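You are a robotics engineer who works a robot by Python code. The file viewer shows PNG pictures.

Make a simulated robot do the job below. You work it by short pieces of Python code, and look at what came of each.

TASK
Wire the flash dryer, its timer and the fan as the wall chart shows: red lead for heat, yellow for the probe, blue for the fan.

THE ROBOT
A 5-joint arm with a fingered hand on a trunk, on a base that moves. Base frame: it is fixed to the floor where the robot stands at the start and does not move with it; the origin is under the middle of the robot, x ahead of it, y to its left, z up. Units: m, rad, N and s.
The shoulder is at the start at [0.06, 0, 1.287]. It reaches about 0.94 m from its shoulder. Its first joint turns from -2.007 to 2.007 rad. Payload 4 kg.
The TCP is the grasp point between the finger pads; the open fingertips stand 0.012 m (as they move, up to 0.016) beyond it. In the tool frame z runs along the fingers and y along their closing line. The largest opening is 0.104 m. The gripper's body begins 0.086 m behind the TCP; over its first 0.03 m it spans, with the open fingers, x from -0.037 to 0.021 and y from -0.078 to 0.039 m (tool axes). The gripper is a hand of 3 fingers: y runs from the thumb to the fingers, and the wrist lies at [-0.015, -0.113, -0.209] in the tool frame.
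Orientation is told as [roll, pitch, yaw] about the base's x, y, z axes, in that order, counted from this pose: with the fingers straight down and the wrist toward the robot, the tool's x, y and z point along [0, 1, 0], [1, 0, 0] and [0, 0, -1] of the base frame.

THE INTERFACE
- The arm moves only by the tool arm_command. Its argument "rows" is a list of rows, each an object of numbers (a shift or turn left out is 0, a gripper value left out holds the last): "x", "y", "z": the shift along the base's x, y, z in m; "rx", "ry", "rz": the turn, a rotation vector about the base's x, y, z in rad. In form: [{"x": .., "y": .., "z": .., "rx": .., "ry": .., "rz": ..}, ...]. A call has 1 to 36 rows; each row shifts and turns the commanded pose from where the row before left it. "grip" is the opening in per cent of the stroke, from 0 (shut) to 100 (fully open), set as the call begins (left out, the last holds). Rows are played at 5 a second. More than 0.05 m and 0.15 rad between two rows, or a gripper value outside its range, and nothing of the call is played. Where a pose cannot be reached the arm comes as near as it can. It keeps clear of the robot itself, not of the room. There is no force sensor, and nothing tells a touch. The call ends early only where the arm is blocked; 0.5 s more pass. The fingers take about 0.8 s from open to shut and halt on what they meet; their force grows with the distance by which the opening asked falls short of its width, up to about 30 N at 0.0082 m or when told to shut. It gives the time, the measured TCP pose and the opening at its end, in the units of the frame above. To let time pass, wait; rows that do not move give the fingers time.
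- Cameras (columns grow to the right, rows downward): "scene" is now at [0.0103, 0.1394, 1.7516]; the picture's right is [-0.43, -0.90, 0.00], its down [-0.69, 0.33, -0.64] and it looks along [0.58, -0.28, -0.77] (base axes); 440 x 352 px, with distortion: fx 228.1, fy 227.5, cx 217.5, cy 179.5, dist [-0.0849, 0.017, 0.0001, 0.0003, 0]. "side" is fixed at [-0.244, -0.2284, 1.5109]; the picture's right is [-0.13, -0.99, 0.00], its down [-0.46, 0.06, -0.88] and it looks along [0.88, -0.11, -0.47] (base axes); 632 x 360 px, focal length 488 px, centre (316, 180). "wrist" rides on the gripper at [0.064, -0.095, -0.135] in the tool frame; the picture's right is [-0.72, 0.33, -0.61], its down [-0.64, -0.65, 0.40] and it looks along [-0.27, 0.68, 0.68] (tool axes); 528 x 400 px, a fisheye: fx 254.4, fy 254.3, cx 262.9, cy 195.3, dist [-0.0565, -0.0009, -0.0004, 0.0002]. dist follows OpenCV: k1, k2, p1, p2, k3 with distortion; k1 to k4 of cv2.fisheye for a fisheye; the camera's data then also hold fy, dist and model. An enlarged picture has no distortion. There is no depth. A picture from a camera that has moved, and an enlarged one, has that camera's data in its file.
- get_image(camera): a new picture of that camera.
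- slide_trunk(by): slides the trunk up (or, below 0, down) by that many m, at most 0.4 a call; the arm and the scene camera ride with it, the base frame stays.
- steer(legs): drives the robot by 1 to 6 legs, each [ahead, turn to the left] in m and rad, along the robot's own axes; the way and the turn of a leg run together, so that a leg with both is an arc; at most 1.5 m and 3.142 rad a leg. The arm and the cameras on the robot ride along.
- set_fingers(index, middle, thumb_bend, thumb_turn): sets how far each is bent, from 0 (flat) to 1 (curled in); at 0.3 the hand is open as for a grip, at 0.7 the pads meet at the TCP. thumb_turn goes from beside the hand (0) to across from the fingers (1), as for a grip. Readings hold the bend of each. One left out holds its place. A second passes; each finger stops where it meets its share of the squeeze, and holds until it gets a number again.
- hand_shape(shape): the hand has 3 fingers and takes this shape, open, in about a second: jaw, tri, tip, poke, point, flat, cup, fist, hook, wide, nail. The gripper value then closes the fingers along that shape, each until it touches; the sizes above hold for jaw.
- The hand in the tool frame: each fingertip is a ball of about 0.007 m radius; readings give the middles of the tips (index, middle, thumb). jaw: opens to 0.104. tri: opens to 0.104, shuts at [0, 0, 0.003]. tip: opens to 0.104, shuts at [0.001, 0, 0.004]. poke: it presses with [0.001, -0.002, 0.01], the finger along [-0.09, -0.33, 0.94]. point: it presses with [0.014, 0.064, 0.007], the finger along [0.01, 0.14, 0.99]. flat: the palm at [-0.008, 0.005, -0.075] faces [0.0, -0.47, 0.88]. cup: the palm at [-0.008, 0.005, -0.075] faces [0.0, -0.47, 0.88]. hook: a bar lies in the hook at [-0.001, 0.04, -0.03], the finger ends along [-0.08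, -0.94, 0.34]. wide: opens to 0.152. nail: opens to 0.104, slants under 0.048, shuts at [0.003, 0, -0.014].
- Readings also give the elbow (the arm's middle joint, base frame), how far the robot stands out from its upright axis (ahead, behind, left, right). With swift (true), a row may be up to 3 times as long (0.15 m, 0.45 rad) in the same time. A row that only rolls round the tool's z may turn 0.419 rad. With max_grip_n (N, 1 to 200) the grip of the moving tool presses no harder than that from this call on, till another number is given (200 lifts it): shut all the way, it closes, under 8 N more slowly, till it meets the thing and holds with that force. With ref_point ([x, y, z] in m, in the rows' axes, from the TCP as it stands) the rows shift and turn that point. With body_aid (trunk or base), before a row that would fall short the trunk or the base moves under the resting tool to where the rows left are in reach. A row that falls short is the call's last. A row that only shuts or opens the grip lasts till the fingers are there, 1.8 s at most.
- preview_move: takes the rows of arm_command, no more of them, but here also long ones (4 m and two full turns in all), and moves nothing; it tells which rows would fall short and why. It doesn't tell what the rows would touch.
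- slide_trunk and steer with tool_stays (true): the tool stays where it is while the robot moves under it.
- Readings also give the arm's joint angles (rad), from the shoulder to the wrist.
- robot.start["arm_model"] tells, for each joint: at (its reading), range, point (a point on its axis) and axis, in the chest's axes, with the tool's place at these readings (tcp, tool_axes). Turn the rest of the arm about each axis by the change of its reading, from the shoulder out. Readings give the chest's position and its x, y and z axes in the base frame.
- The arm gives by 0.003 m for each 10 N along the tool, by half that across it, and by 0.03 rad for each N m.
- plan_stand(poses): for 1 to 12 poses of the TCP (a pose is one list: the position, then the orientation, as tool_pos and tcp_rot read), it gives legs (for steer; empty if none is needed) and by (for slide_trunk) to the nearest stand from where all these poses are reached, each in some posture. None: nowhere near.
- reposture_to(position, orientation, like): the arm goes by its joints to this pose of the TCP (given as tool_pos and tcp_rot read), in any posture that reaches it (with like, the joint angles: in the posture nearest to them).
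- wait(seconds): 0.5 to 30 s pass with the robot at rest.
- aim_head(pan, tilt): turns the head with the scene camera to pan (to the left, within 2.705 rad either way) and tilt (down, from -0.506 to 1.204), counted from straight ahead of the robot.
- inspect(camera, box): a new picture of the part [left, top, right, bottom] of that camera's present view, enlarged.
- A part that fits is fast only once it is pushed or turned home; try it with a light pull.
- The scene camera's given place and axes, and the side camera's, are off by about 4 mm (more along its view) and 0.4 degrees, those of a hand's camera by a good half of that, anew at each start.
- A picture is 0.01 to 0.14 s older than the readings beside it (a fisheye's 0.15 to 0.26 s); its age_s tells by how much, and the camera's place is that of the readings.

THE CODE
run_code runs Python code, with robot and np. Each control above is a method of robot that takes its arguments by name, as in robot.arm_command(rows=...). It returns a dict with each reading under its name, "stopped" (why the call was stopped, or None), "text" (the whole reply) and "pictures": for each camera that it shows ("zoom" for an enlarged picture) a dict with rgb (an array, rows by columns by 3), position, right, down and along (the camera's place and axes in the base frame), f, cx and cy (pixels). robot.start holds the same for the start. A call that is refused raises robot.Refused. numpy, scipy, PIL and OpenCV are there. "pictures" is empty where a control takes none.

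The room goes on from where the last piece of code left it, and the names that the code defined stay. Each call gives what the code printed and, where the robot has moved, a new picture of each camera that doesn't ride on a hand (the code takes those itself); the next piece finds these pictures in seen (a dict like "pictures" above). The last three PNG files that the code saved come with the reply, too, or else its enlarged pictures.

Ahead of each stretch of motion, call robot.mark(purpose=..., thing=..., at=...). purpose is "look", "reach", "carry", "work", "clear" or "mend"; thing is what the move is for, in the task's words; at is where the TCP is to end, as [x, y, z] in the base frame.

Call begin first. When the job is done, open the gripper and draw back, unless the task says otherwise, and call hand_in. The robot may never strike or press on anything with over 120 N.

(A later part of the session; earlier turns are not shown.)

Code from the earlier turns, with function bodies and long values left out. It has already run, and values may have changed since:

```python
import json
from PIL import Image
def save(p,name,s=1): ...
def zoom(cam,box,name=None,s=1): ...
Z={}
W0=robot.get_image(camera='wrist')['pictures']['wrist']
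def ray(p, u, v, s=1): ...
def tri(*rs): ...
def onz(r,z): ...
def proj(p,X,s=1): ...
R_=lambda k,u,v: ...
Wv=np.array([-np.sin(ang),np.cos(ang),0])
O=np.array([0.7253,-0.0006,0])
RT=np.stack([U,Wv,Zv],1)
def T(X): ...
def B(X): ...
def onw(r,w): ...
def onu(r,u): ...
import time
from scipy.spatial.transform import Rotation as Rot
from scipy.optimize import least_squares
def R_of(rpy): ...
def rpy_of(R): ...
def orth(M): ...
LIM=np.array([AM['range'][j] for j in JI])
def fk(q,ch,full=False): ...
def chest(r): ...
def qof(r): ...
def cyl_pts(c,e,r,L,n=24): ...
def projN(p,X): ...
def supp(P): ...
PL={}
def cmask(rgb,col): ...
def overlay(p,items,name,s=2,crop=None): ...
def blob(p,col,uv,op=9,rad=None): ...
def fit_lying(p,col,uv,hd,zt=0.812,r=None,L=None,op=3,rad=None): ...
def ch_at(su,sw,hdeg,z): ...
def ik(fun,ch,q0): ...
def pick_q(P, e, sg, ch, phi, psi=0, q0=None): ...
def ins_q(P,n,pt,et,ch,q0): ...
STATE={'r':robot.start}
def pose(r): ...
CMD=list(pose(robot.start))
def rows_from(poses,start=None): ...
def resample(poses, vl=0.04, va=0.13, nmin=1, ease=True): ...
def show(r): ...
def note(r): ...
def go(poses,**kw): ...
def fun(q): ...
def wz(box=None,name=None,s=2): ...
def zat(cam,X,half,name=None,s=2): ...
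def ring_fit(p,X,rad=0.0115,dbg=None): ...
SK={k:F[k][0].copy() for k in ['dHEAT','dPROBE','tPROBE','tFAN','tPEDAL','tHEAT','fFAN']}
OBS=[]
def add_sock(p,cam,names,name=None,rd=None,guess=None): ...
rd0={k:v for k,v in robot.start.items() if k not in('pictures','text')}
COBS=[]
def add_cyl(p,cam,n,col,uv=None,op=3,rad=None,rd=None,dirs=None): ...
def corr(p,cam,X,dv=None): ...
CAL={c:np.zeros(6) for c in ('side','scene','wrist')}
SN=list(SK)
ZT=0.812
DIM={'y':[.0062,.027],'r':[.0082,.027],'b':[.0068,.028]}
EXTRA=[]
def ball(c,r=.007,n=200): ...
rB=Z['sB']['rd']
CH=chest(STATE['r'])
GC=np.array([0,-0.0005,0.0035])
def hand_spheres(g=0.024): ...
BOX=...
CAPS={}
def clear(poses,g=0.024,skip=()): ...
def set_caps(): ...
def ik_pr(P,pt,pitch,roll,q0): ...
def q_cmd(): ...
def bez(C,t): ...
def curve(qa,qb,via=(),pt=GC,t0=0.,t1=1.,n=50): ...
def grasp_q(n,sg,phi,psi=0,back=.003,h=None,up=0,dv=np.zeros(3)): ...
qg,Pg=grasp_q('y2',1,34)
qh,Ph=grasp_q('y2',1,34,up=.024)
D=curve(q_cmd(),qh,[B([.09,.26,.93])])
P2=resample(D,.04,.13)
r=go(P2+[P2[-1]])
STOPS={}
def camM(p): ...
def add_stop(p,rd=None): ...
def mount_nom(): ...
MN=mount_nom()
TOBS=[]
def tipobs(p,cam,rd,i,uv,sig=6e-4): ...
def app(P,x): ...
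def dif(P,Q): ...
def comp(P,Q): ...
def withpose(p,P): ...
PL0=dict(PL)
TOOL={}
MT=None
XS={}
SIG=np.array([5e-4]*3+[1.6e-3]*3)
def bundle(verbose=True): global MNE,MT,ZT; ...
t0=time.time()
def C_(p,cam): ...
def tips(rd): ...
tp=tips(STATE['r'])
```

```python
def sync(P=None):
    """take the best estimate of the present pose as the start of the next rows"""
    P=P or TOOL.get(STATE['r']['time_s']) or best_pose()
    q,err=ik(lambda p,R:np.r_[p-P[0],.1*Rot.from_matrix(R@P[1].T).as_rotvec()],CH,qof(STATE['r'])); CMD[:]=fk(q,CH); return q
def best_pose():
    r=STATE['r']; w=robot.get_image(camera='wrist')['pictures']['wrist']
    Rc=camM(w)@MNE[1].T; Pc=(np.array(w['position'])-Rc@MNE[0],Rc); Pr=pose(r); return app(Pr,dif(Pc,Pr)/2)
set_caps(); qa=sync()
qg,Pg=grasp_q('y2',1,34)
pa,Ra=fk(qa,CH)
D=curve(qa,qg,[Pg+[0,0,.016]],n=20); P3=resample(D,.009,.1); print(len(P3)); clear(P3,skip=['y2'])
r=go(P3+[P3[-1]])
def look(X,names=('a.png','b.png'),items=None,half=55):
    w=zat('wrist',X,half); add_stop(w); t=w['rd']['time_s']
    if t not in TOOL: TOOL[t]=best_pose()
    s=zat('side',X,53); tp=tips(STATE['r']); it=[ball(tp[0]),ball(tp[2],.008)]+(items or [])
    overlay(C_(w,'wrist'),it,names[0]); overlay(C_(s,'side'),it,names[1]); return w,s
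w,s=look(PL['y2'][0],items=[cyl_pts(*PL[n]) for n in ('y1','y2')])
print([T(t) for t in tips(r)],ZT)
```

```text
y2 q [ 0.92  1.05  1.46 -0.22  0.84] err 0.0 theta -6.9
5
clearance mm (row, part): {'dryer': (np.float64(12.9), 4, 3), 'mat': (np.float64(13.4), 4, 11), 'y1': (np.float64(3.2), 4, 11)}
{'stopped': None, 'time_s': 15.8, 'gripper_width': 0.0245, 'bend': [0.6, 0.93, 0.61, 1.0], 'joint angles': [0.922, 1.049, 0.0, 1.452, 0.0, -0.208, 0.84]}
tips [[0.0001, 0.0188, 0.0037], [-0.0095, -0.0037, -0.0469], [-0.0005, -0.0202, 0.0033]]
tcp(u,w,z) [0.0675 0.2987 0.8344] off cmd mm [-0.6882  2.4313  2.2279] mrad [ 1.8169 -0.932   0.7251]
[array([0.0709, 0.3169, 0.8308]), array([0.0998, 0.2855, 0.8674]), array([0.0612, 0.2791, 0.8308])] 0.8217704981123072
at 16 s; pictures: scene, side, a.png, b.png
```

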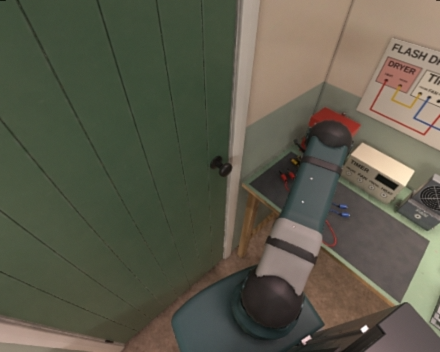

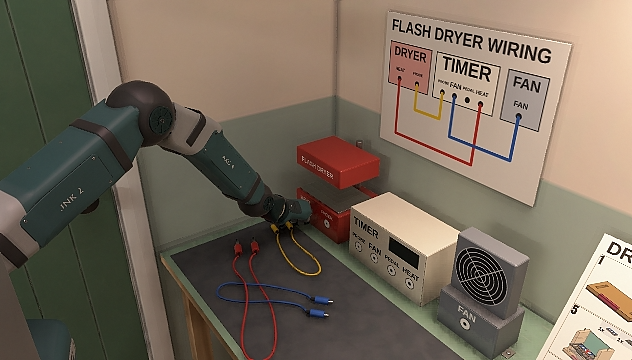

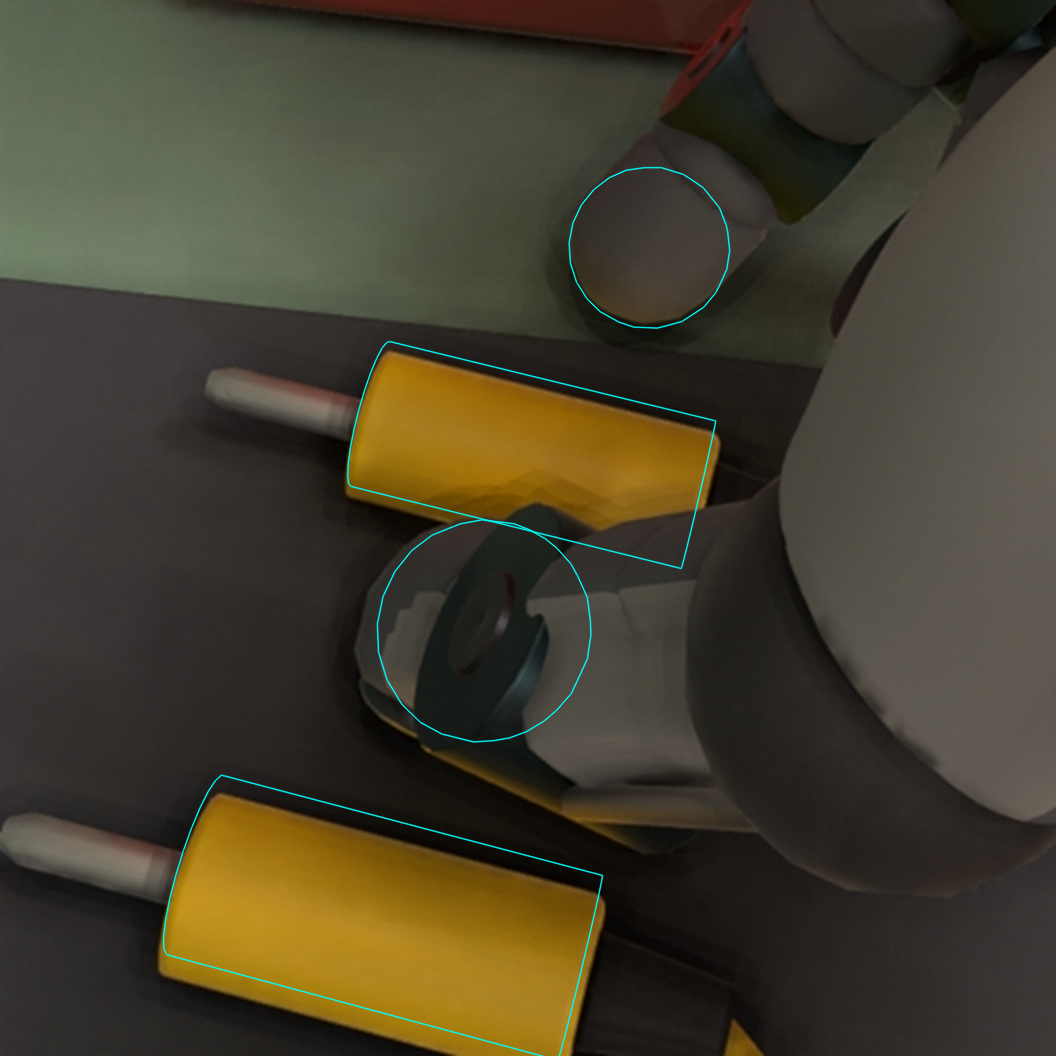

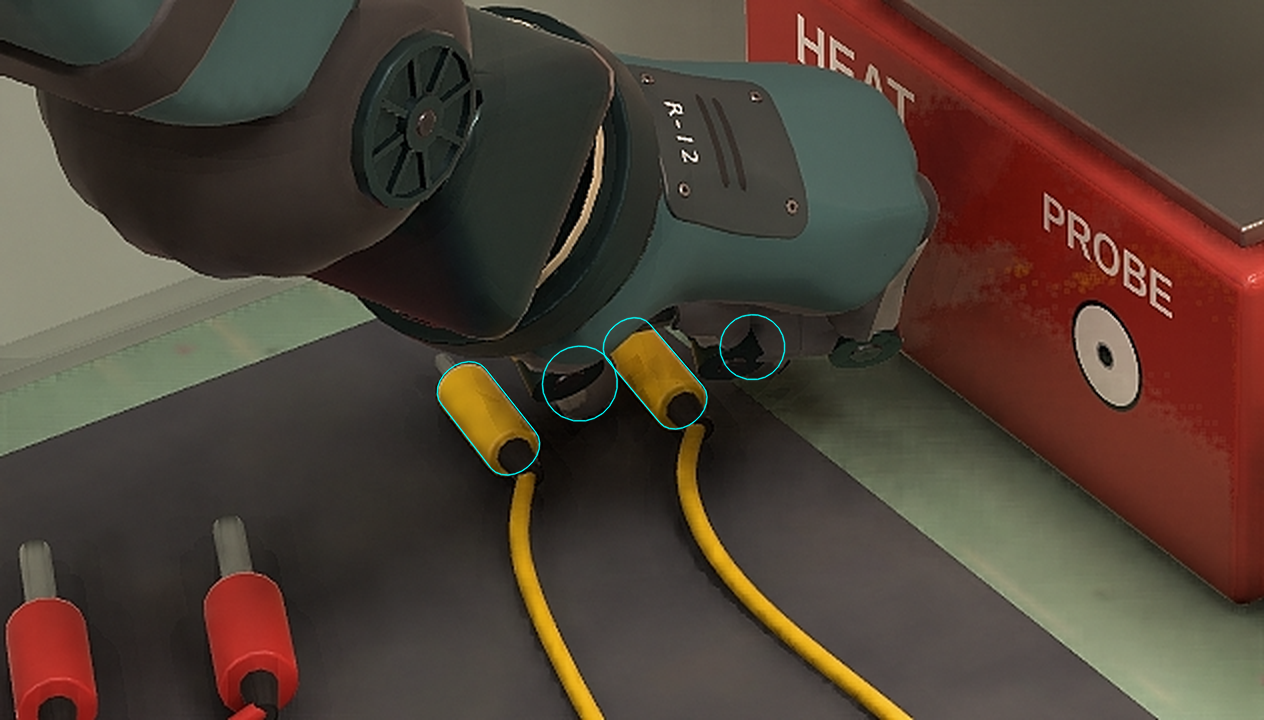

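```python
w2=zat('wrist',PL['y1'][0],44); add_cyl(w2,'wrist','y1','y')
w3=zat('wrist',SK['dHEAT'],44); add_sock(w3,'wrist',['dHEAT'],'b.png')
bundle(); PL.update(PL0); r=STATE['r']
print([T(t) for t in tips(r)],ZT); print('off',RT.T@(TOOL[r['time_s']][0]-CMD[0])*1e3)
tp=tips(r); _=overlay(C_(w,'wrist'),[ball(tp[0]),ball(tp[2],.008)]+[cyl_pts(*PL[n]) for n in ('y1','y2')],'a.png')
print(robot.preview_move(rows=[dict(x=0,y=0,z=0)])['text'])
print([T(t) for t in [CMD[0]+CMD[1]@np.array(t) for t in r['fingertips']]],[CMD[0]+CMD[1]@np.array(t) for t in r['fingertips']],tp)
im=Image.fromarray(s['rgb']).crop((220,140,440,230)).resize((1320,540),Image.LANCZOS); Image.fromarray(np.clip((np.array(im)/255.)**.6*255,0,255).astype(np.uint8)).save('c.png')
```

```text
wrist dHEAT [258.89 260.41] r 10.98 res 0.033 [0.063  0.3491 0.8616]
rms 0.38 0.55 0.75 worst (np.float64(1.4), 'wrist', 'dHEAT', 14.5)
side [-0.2  2.7  1.   5.2 -3.4  1.9] [1.9 1.2 1.4 1.2 1.8 1.2]
scene [ 0.7  0.1  1.8 -1.2  3.3  0.5] [3.6 3.6 1.7 2.7 2.8 2. ]
wrist [ 1.2  2.4 -0.5 -1.1  1.1  1.5] [0.5 0.5 0.8 1.3 1.3 1.5]
dHEAT [0.0643 0.3481 0.8605] [0.57 0.61 0.75]
dPROBE [0.1542 0.3487 0.8605] [0.55 0.59 0.75]
tPROBE [0.2742 0.3495 0.8604] [0.55 0.59 0.74]
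tFAN [0.3272 0.3498 0.8604] [0.56 0.62 0.74]
tPEDAL [0.3809 0.3501 0.8603] [0.6  0.67 0.74]
tHEAT [0.434  0.3505 0.8603] [0.63 0.72 0.75]
fFAN [0.5741 0.351  0.8605] [0.78 0.92 0.8 ]
ZT 0.8227459274496036 [0.0007] {'y': array([0.006 , 0.0276]), 'r': array([0.008 , 0.0277]), 'b': array([0.0068, 0.0273])}
y1 [0.0574 0.2576 0.8287] 81.3
y2 [0.0633 0.2958 0.8287] 81.5
r1 [0.0866 0.1392 0.8308] 66.9
r2 [0.1019 0.1755 0.8308] 66.9
b1 [0.342  0.197  0.8295] -49.4
b2 [0.3674 0.1672 0.8295] -48.7
0.0 vs reading [ 1.5  0.   0.2 -2.1 -0.   0.7] vs picture [ 1.2 -0.2 -0.2 -0.9  0.8  2.2] vs fk [ 0.1 -1.3 -0.8  1.7  0.2  0.3]
4.8 vs reading [ 0.6 -0.5  0.3  3.4  2.5 -4.3] vs picture [-1.1 -0.3 -0.7  0.3 -6.4 -0.3] vs fk [-0.1 -1.4 -1.4  3.7  2.1 -2.1]
9.6 vs reading [-0.3  0.4  0.1 -0.6 -2.8  0.9] vs picture [-0.2  0.5  0.5 -0.2 -0.3 -0.9] vs fk [-1.4  1.2 -0.3  0.5 -2.1  3.9]
12.2 vs reading [-0.3  0.2 -0.3  0.8 -0.2 -1.2] vs picture [ 0.   0.3  0.3  0.1 -0.7  0.4] vs fk [-1.  -0.3  0.7  2.1  0.7  1. ]
14.5 vs reading [ 0.5 -0.1 -1.3  0.3  1.6  0.4] vs picture [-0.1  0.2 -2.8  0.   0.8 -1.1] vs fk [-0.5 -0.3 -1.4  0.3 -0.  -0.9]
15.8 vs reading [-0.8  0.4  0.5  0.7  0.6 -0.4] vs picture [-0.4 -0.8  0.5  0.7  0.2 -0.1] vs fk [-0.2  0.4  0.6  1.3 -0.  -0.4]
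[array([0.0708, 0.3176, 0.8306]), array([0.0998, 0.2862, 0.8671]), array([0.0611, 0.2798, 0.8305])] 0.8227459274496036
off [-0.2509  2.6758  1.3915]
every row is in reach
fingertips at the last pose, as now bent (base frame): [[0.813, -0.314, 0.826], [0.773, -0.299, 0.863], [0.805, -0.275, 0.828]]
[array([0.0711, 0.3149, 0.8292]), array([0.1   , 0.2835, 0.8657]), array([0.0614, 0.2772, 0.8292])] [array([ 0.8118, -0.3116,  0.8292]), array([ 0.7715, -0.2977,  0.8657]), array([ 0.8025, -0.2738,  0.8292])] [array([ 0.8133, -0.3139,  0.8306]), array([ 0.7729, -0.2999,  0.8671]), array([ 0.8039, -0.276 ,  0.8305])]
at 16 s; pictures: scene, side, b.png, a.png, c.png
```

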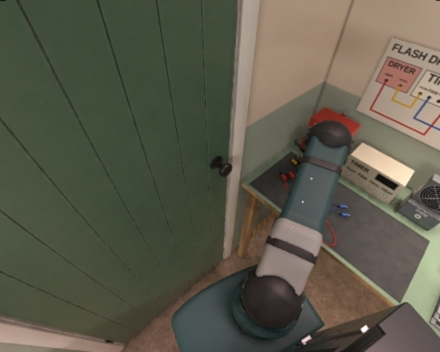

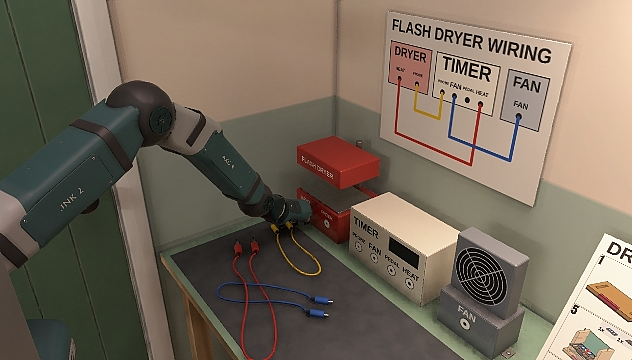

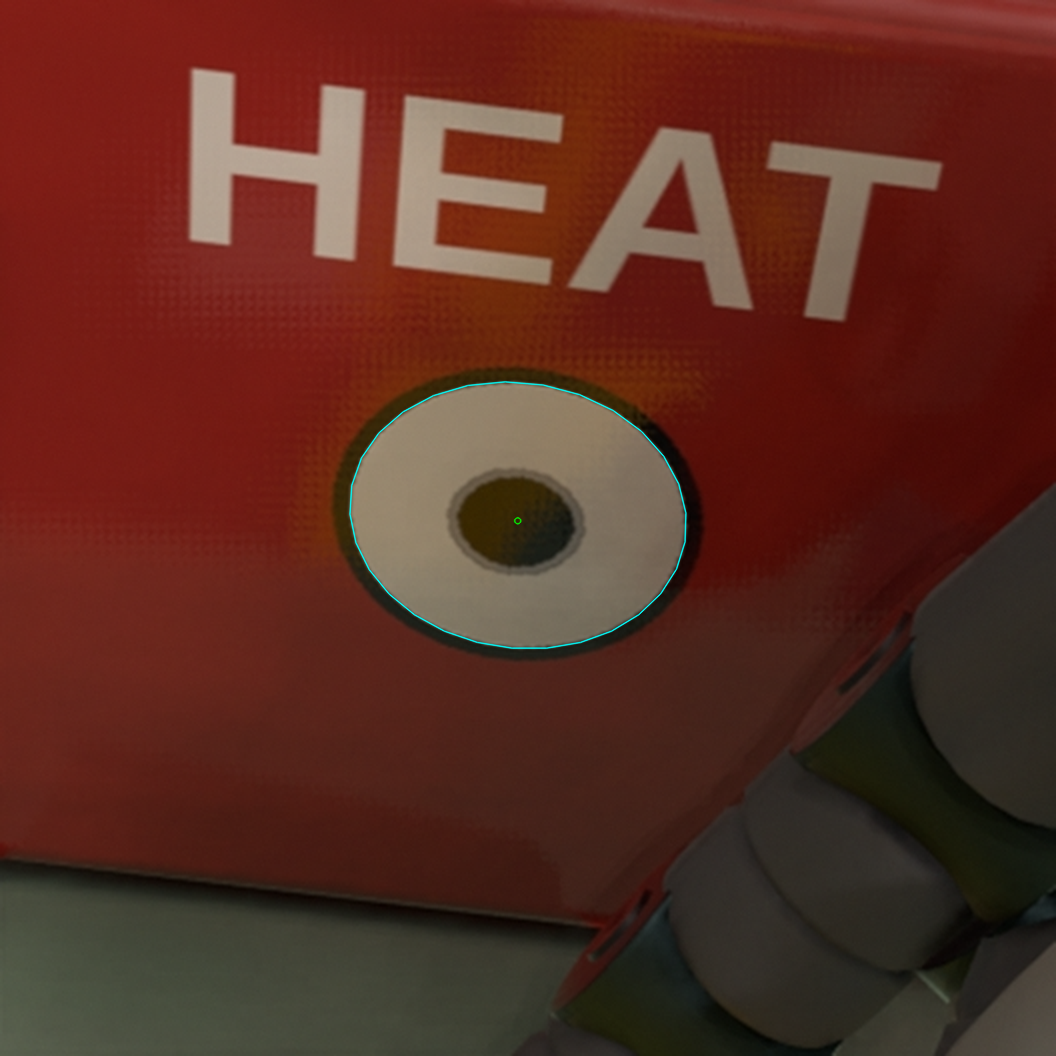

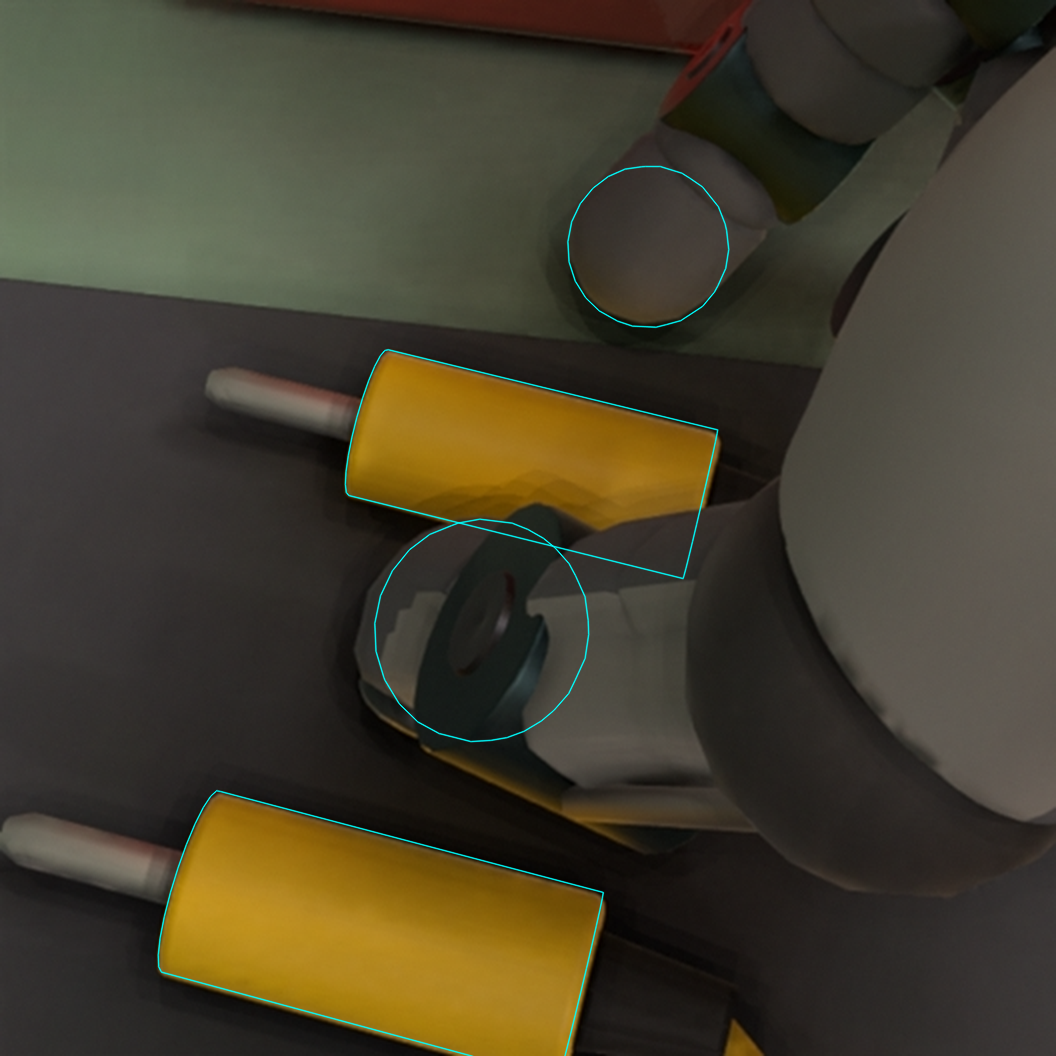

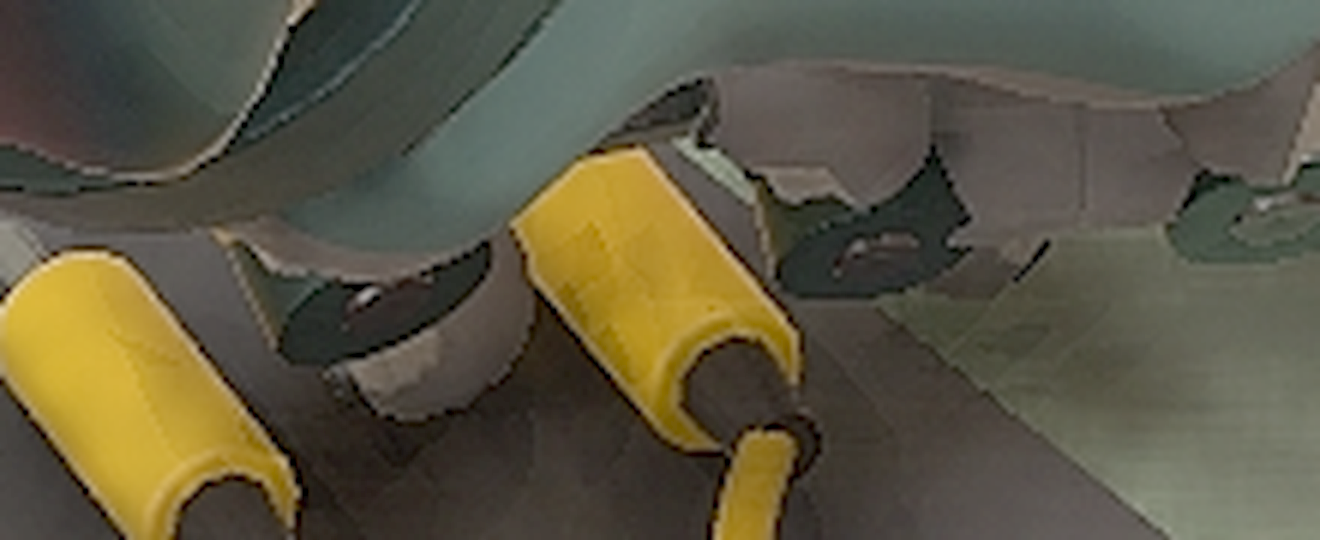

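```python
def nudge(d,hold=1,**kw):
    P=(CMD[0]+RT@np.array(d),CMD[1]); return go([P]*(1+hold),**kw)
r=nudge([0.0005,-0.0025,0.0028],hold=1)
r=go([tuple(CMD)]*2,grip=0); 
w,s=look(PL['y2'][0],items=[cyl_pts(*PL[n]) for n in ('y1','y2')])
print([T(t) for t in tips(r)],ZT)
```

```text
{'stopped': None, 'time_s': 16.7, 'gripper_width': 0.0238, 'bend': [0.6, 0.93, 0.61, 1.0], 'joint angles': [0.922, 1.042, 0.0, 1.464, 0.0, -0.215, 0.841]}
tips [[0.0001, 0.0188, 0.0037], [-0.0095, -0.0037, -0.0469], [0.0009, -0.0184, 0.0038]]
tcp(u,w,z) [0.0683 0.296  0.8317] off cmd mm [-0.3263  2.3107 -3.2721] mrad [ 1.8169 -0.932   0.7251]
{'stopped': None, 'time_s': 17.8, 'gripper_width': 0.0087, 'bend': [0.62, 0.93, 0.69, 1.0], 'joint angles': [0.922, 1.042, 0.0, 1.468, 0.0, -0.218, 0.84]}
tips [[-0.0001, 0.0166, 0.0047], [-0.0095, -0.0037, -0.0469], [0.0014, -0.0088, 0.0027]]
tcp(u,w,z) [0.0687 0.2957 0.832 ] off cmd mm [ 0.0668  1.9859 -2.9721] mrad [ 3.744  -1.4671  0.7246]
[array([0.0709, 0.3126, 0.8289]), array([0.1008, 0.2832, 0.8663]), array([0.064 , 0.2882, 0.8313])] 0.8227459274496036
at 18 s; pictures: scene, side, a.png, b.png
```

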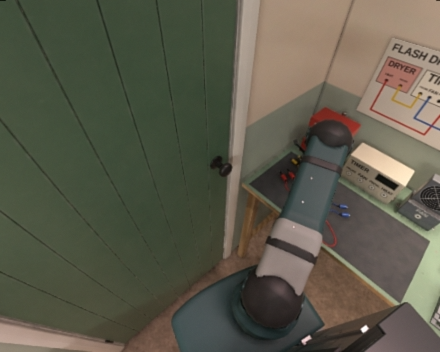

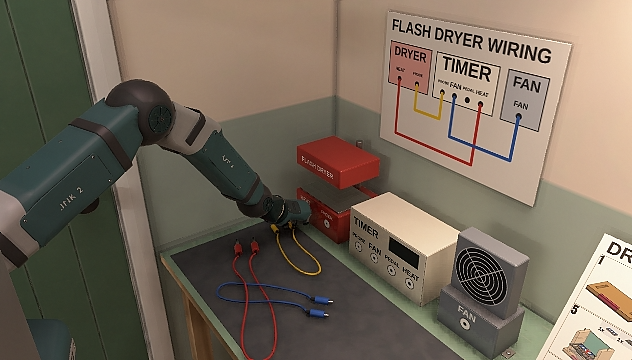

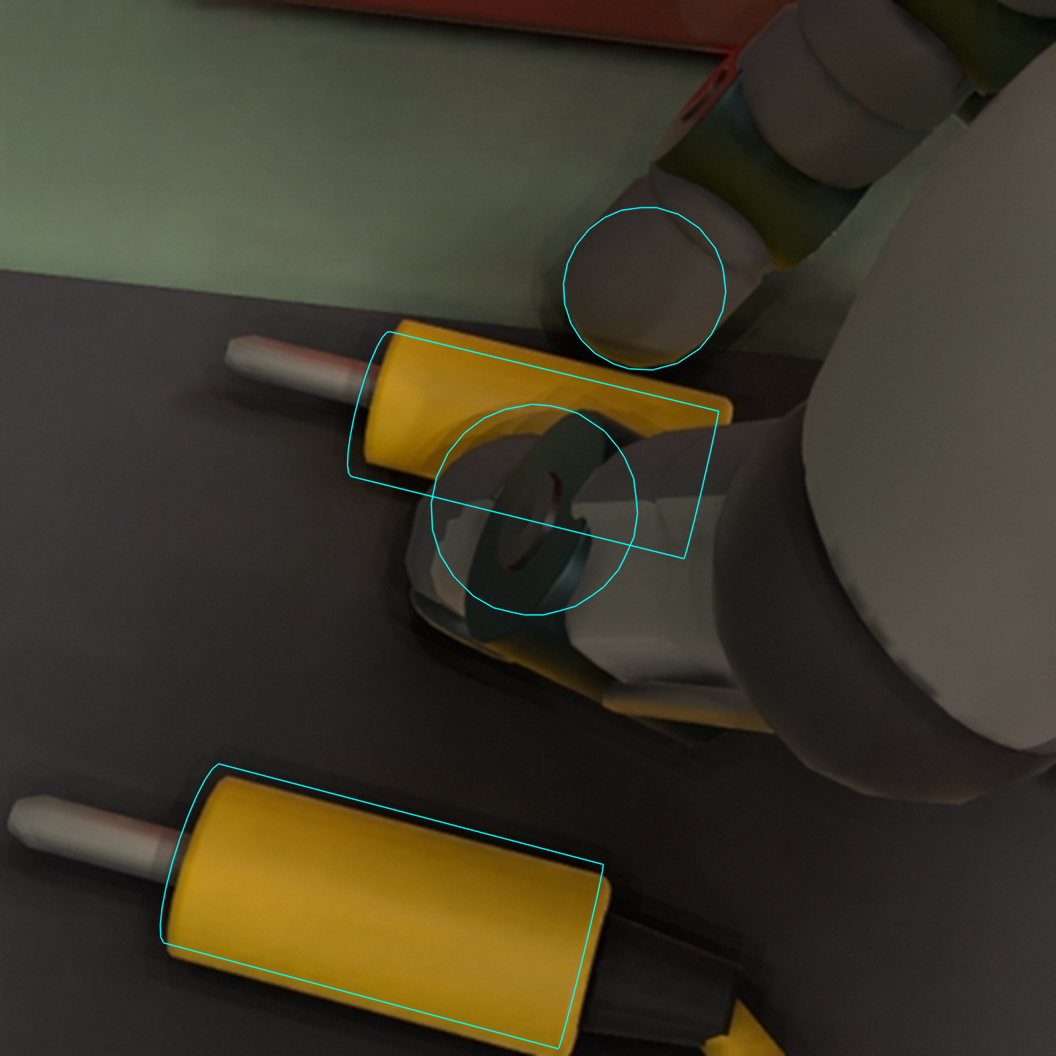

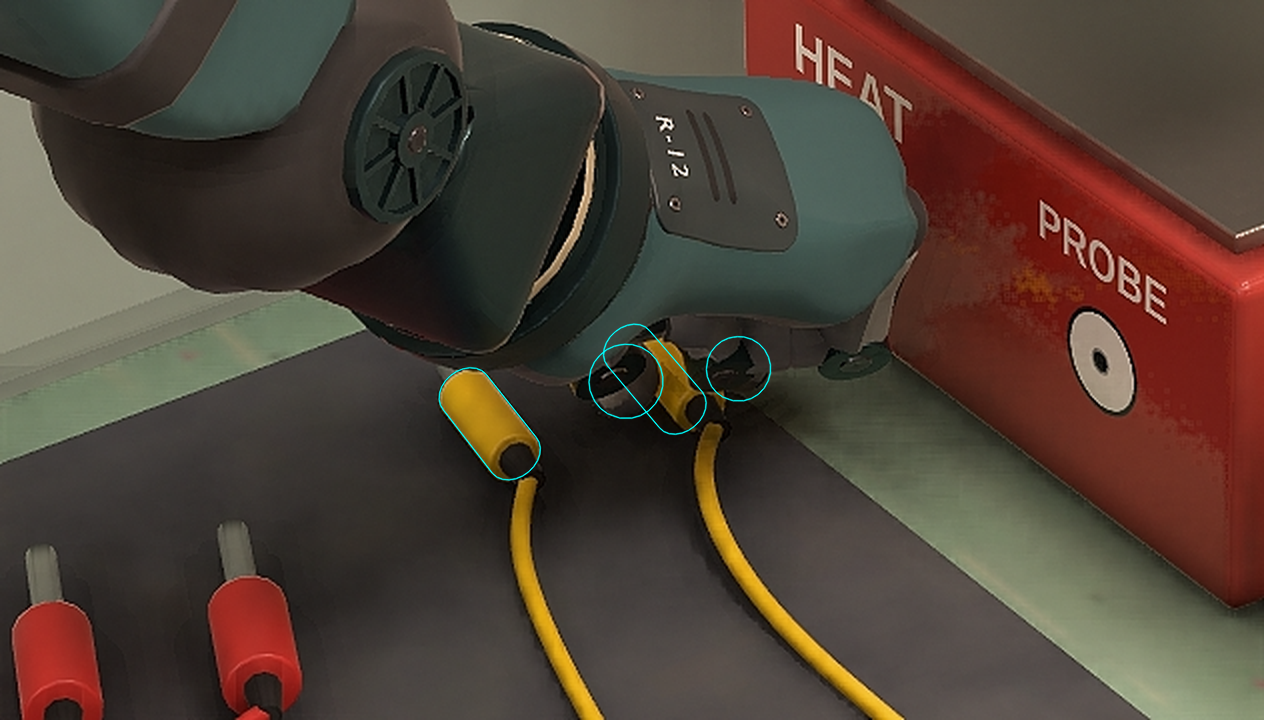

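```python
import re
def ctl_cmd():
    """the controller's commanded TCP position, from the preview's fingertip places"""
    acc=[]
    for k in range(5):
        d=(k-2)*0.0002; t=robot.preview_move(rows=[dict(x=d,y=d,z=d)])['text']; a=np.array(json.loads(re.search(r'\(base frame\): (\[\[.*?\]\])',t).group(1)))-d
        acc.append(a-np.array(STATE['r']['fingertips'])@CMD[1].T)
    a=np.mean(acc,0); return a.mean(0),a
pc,a=ctl_cmd(); print('ctl - CMD',RT.T@(pc-CMD[0])*1e3,(a-pc)*1e3)
CMD[0]=pc; qa=q_cmd(); 
robot.mark(purpose='carry',thing='yellow lead, to the dryer PROBE socket',at=[float(x) for x in SK['dPROBE']-Wv*.018])
p0,R0_=fk(qa,CH); qb=ik_pr(p0+R0_@GC+RT@[0.002,-0.004,.02],GC,qa[1:4].sum(),qa[4],qa)
P4=resample(curve(qa,qb,[p0+R0_@GC+[0,0,.012]],n=15),.008,.1)
r=go(P4+[P4[-1]]*2)
w,s=look(pose(r)[0],items=[cyl_pts(*PL[n]) for n in ('y1',)])
```

```text
ctl - CMD [-0.4047  1.7241 -2.7593] [[-0.0302  0.1779 -0.0604]
 [ 0.1882  0.048   0.4177]
 [-0.158  -0.2259 -0.3573]]
{'stopped': None, 'time_s': 19.7, 'gripper_width': 0.0, 'bend': [0.67, 0.93, 0.7, 1.0], 'joint angles': [0.923, 0.986, 0.0, 1.51, 0.0, -0.202, 0.838]}
tips [[0.0013, 0.0081, 0.0042], [-0.0095, -0.0037, -0.0469], [-0.0005, -0.0051, 0.0028]]
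tcp(u,w,z) [0.0718 0.291  0.8528] off cmd mm [ 1.5017 -0.4381  0.5872] mrad [ 3.255  -3.5103  2.1767]
at 20 s; pictures: scene, side, a.png, b.png
```

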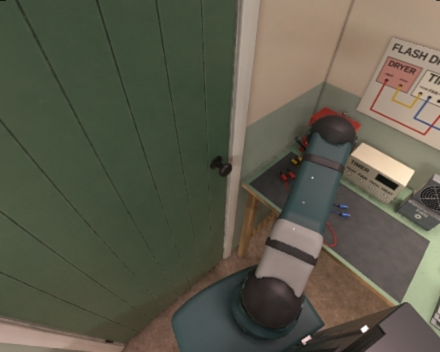

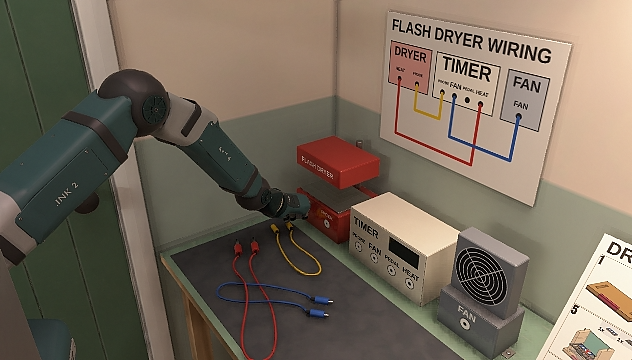

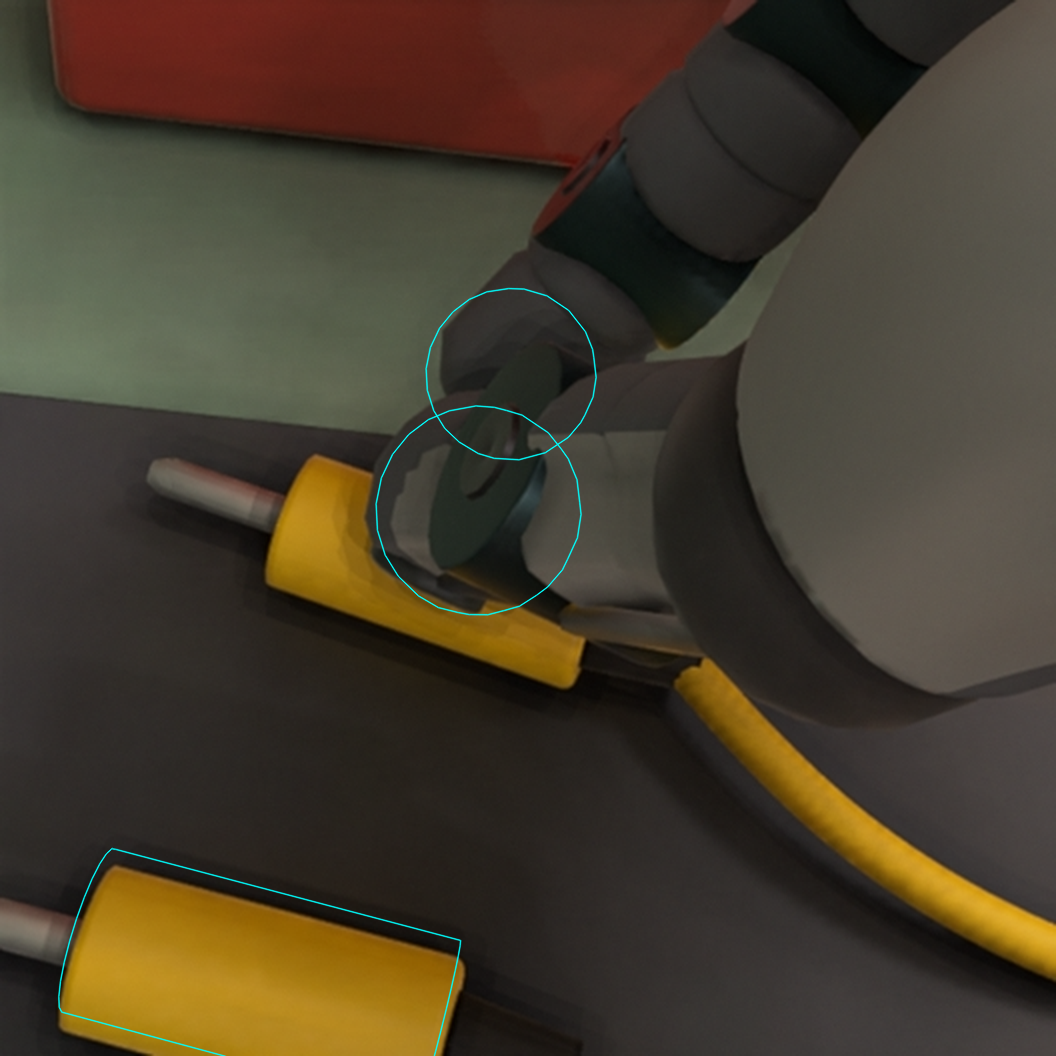

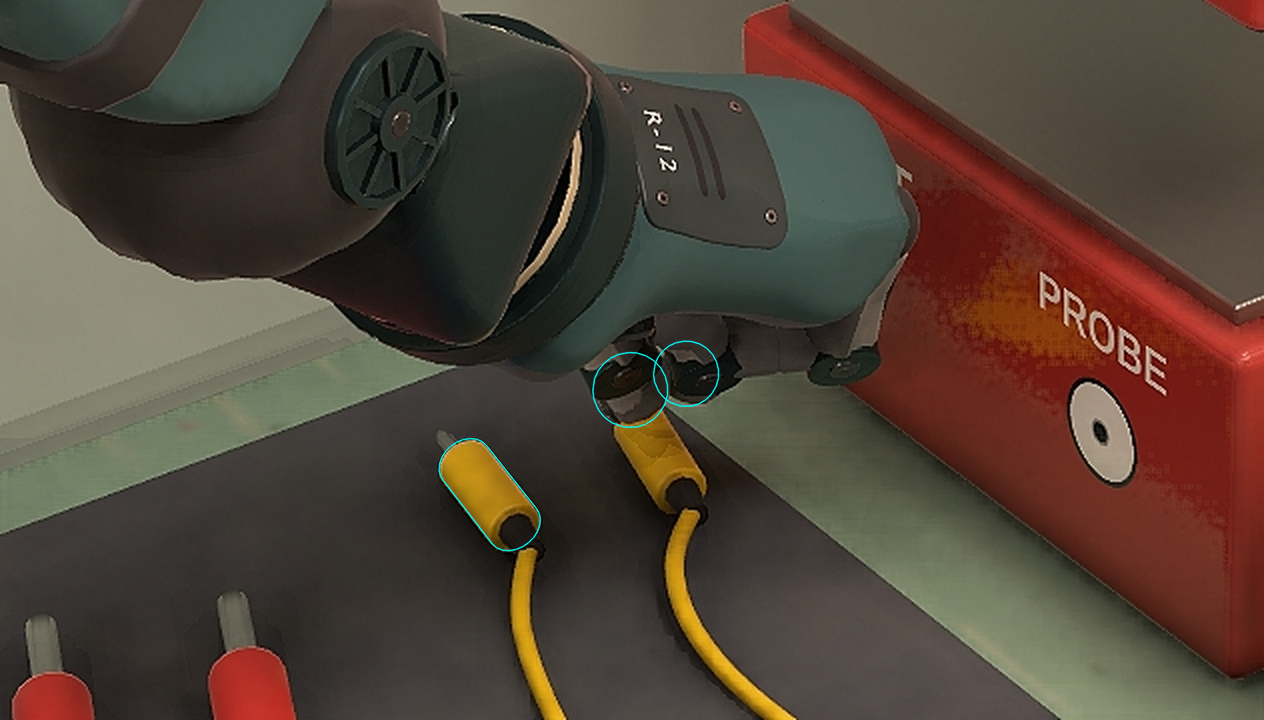

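```python
robot.mark(purpose='mend',thing='yellow lead, grip its plug anew with the nails',at=[float(x) for x in fk(qg,CH)[0]])
def shift_q(d,q=None):
    q=q_cmd() if q is None else q; p,R=fk(q,CH); return ik_pr(p+R@GC+RT@np.array(d),GC,q[1:4].sum(),q[4],q)
qa=q_cmd(); qb=shift_q([0.004,-0.024,0.008])
P=resample(curve(qa,qb,n=10),.015,.1); clear(P,g=.104)
r=go(P)
r=note(robot.hand_shape(shape='nail')); show(r)
qc=shift_q([0,0.012,-0.002],qb)
r=go(resample(curve(qb,qc,n=10),.006,.1)+[fk(qc,CH)]*3,grip=22)
w,s=look(pose(r)[0],items=[cyl_pts(*PL[n]) for n in ('y1',)],half=70)
KEEP={'nail_w':w,'nail_s':s}
```

```text
clearance mm (row, part): {'dryer': (np.float64(-9.0), 0, 2), 'y1': (np.float64(23.9), 0, 1)}
{'stopped': None, 'time_s': 21.0, 'gripper_width': 0.0, 'bend': [0.76, 0.99, 0.72, 1.0], 'joint angles': [0.915, 0.929, 0.0, 1.614, 0.0, -0.251, 0.845]}
tips [[0.0045, -0.0114, -0.0041], [-0.0089, -0.0014, -0.0557], [-0.0059, 0.0076, -0.0028]]
tcp(u,w,z) [0.0733 0.2693 0.8596] off cmd mm [-0.9939  1.8485 -0.6128] mrad [ 0.4619  1.4128 -1.8533]
{'stopped': None, 'time_s': 21.9, 'gripper_width': 0.0955, 'bend': [0.32, 0.93, 0.33, 1.0], 'joint angles': [0.916, 0.929, 0.0, 1.618, 0.0, -0.253, 0.843]}
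tips [[0.0003, 0.0544, 0.0029], [-0.0092, -0.0033, -0.0473], [-0.0023, -0.0524, 0.0037]]
tcp(u,w,z) [0.0739 0.2691 0.8594] off cmd mm [-0.33    1.6051 -0.8128] mrad [ 0.4619  1.4128 -1.8533]
{'stopped': None, 'time_s': 23.9, 'gripper_width': 0.0222, 'bend': [0.73, 0.94, 0.5, 1.0], 'joint angles': [0.923, 0.949, 0.0, 1.571, 0.0, -0.229, 0.84]}
tips [[0.0026, 0.0155, -0.0154], [-0.0096, -0.0044, -0.0479], [0.0022, -0.0187, -0.0155]]
tcp(u,w,z) [0.0763 0.2796 0.8583] off cmd mm [2.0404 0.1511 0.0872] mrad [ 3.5245 -2.5438  2.3701]
at 24 s; pictures: scene, side, a.png, b.png
```

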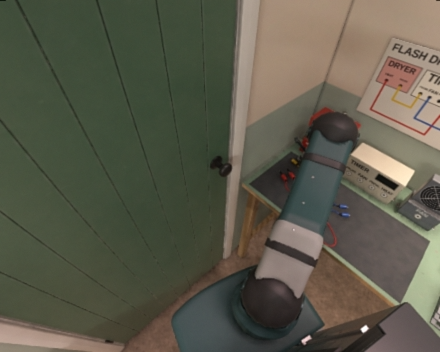

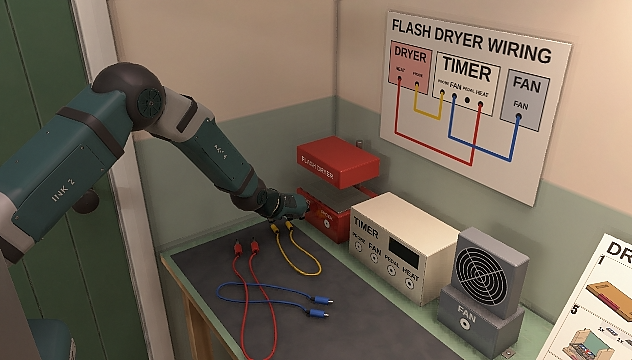

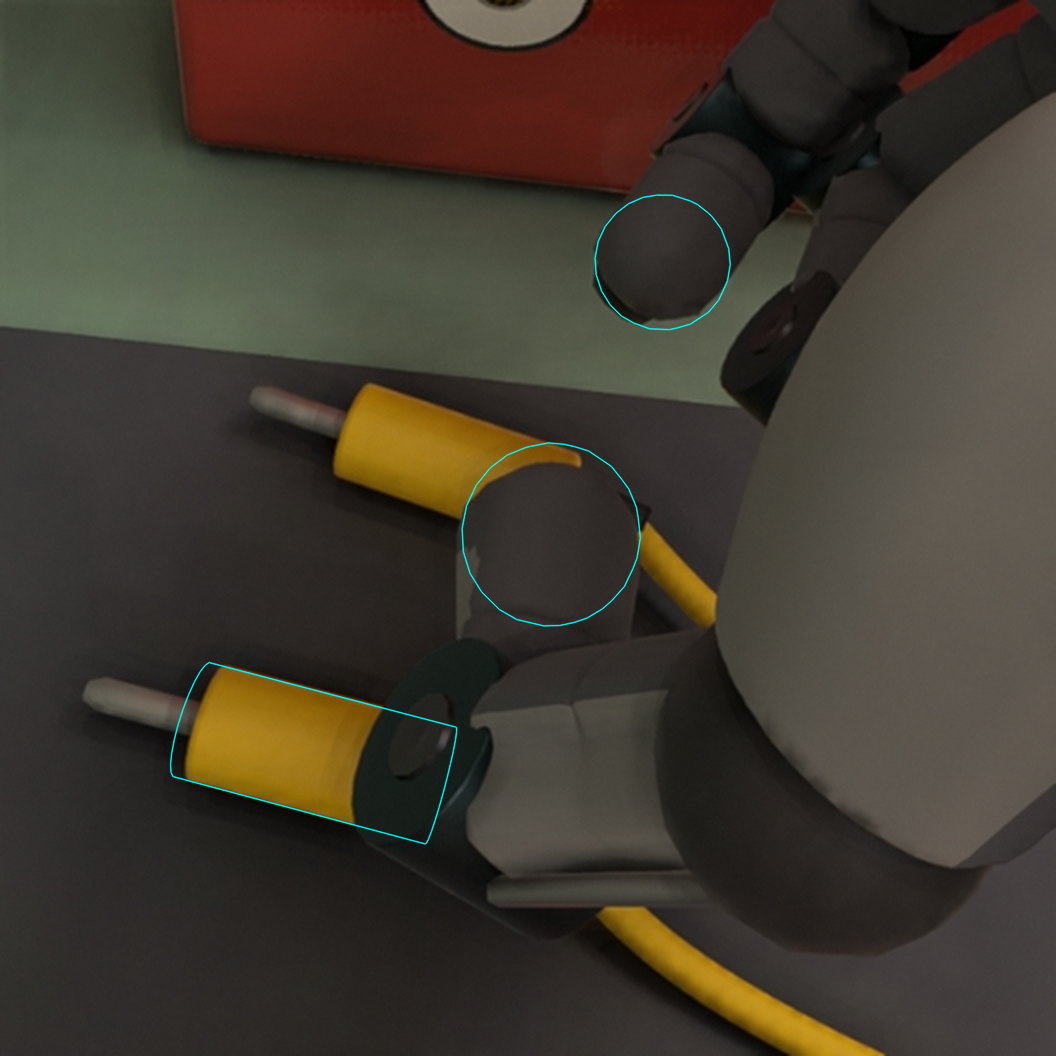

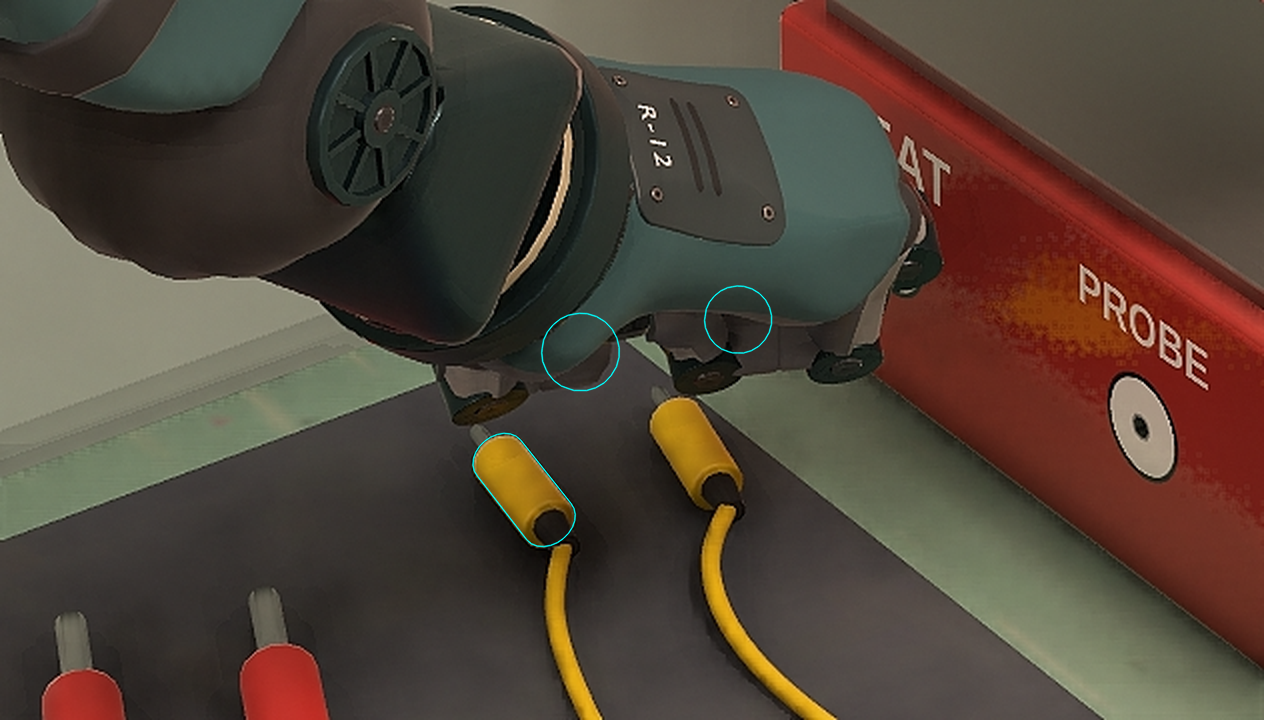

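```python
r=STATE['r']; TP_=TOOL[r['time_s']]
def tool_ray(pic,cam,u,v,s=2,P=None):
    o,d=ray(C_(pic,cam),u,v,s); P=P or TOOL[pic['rd']['time_s']]; return P[1].T@(o-P[0]),P[1].T@d
def atx(rr,x): o,d=rr; return o+d*(x-o[0])/d[0]
w,s=KEEP['nail_w'],KEEP['nail_s']
a=tool_ray(w,'wrist',420,735); b=tool_ray(s,'side',490,407)
for x in (.009,.011,.013): print('thumb IP +x',atx(a,x))
for x in (-.006,-.008,-.01): print('thumb IP -x',atx(b,x))
a=tool_ray(w,'wrist',770,330); b=tool_ray(s,'side',705,376)
for x in (-.003,-.005): print('mid DIP +x',atx(a,x))
for x in (-.019,-.021): print('mid DIP -x',atx(b,x))
for x in (-.024,-.026): print('mid PIP -x',atx(tool_ray(s,'side',845,365),x))
for x in (.011,.013,.015): print('idx DIP +x',atx(tool_ray(w,'wrist',685,110),x))
for x in (.0,.003): print('idx PIP -x',atx(tool_ray(s,'side',915,265),x))
tp=tips(r)
def bright(p,name,g=.55,s=2):
    Image.fromarray(np.clip((p['rgb']/255.)**g*255,0,255).astype(np.uint8)).resize((p['rgb'].shape[1]*s,p['rgb'].shape[0]*s),Image.LANCZOS).save(name)
bright(zat('wrist',tp[0],30),'a.png'); bright(zat('wrist',tp[2],44),'b.png')
h=zat('scene',tp[0],37); bright(h,'c.png')
```

```text
thumb IP +x [ 0.009  -0.0441 -0.022 ]
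thumb IP +x [ 0.011  -0.0461 -0.0263]
thumb IP +x [ 0.013  -0.0481 -0.0305]
thumb IP -x [-0.006  -0.0402 -0.0157]
thumb IP -x [-0.008  -0.0412 -0.0204]
thumb IP -x [-0.01   -0.0423 -0.0251]
mid DIP +x [-0.003   0.0039 -0.0305]
mid DIP +x [-0.005   0.0069 -0.0273]
mid DIP -x [-0.019  -0.0015 -0.0406]
mid DIP -x [-0.021  -0.0027 -0.0453]
mid PIP -x [-0.024   0.0263 -0.0439]
mid PIP -x [-0.026   0.0249 -0.0487]
idx DIP +x [ 0.011   0.0266 -0.0232]
idx DIP +x [ 0.013   0.0217 -0.0276]
idx DIP +x [ 0.015   0.0169 -0.0319]
idx PIP -x [ 0.      0.0507 -0.0317]
idx PIP -x [ 0.003   0.0528 -0.0248]
at 24 s; pictures: a.png, b.png, c.png
```

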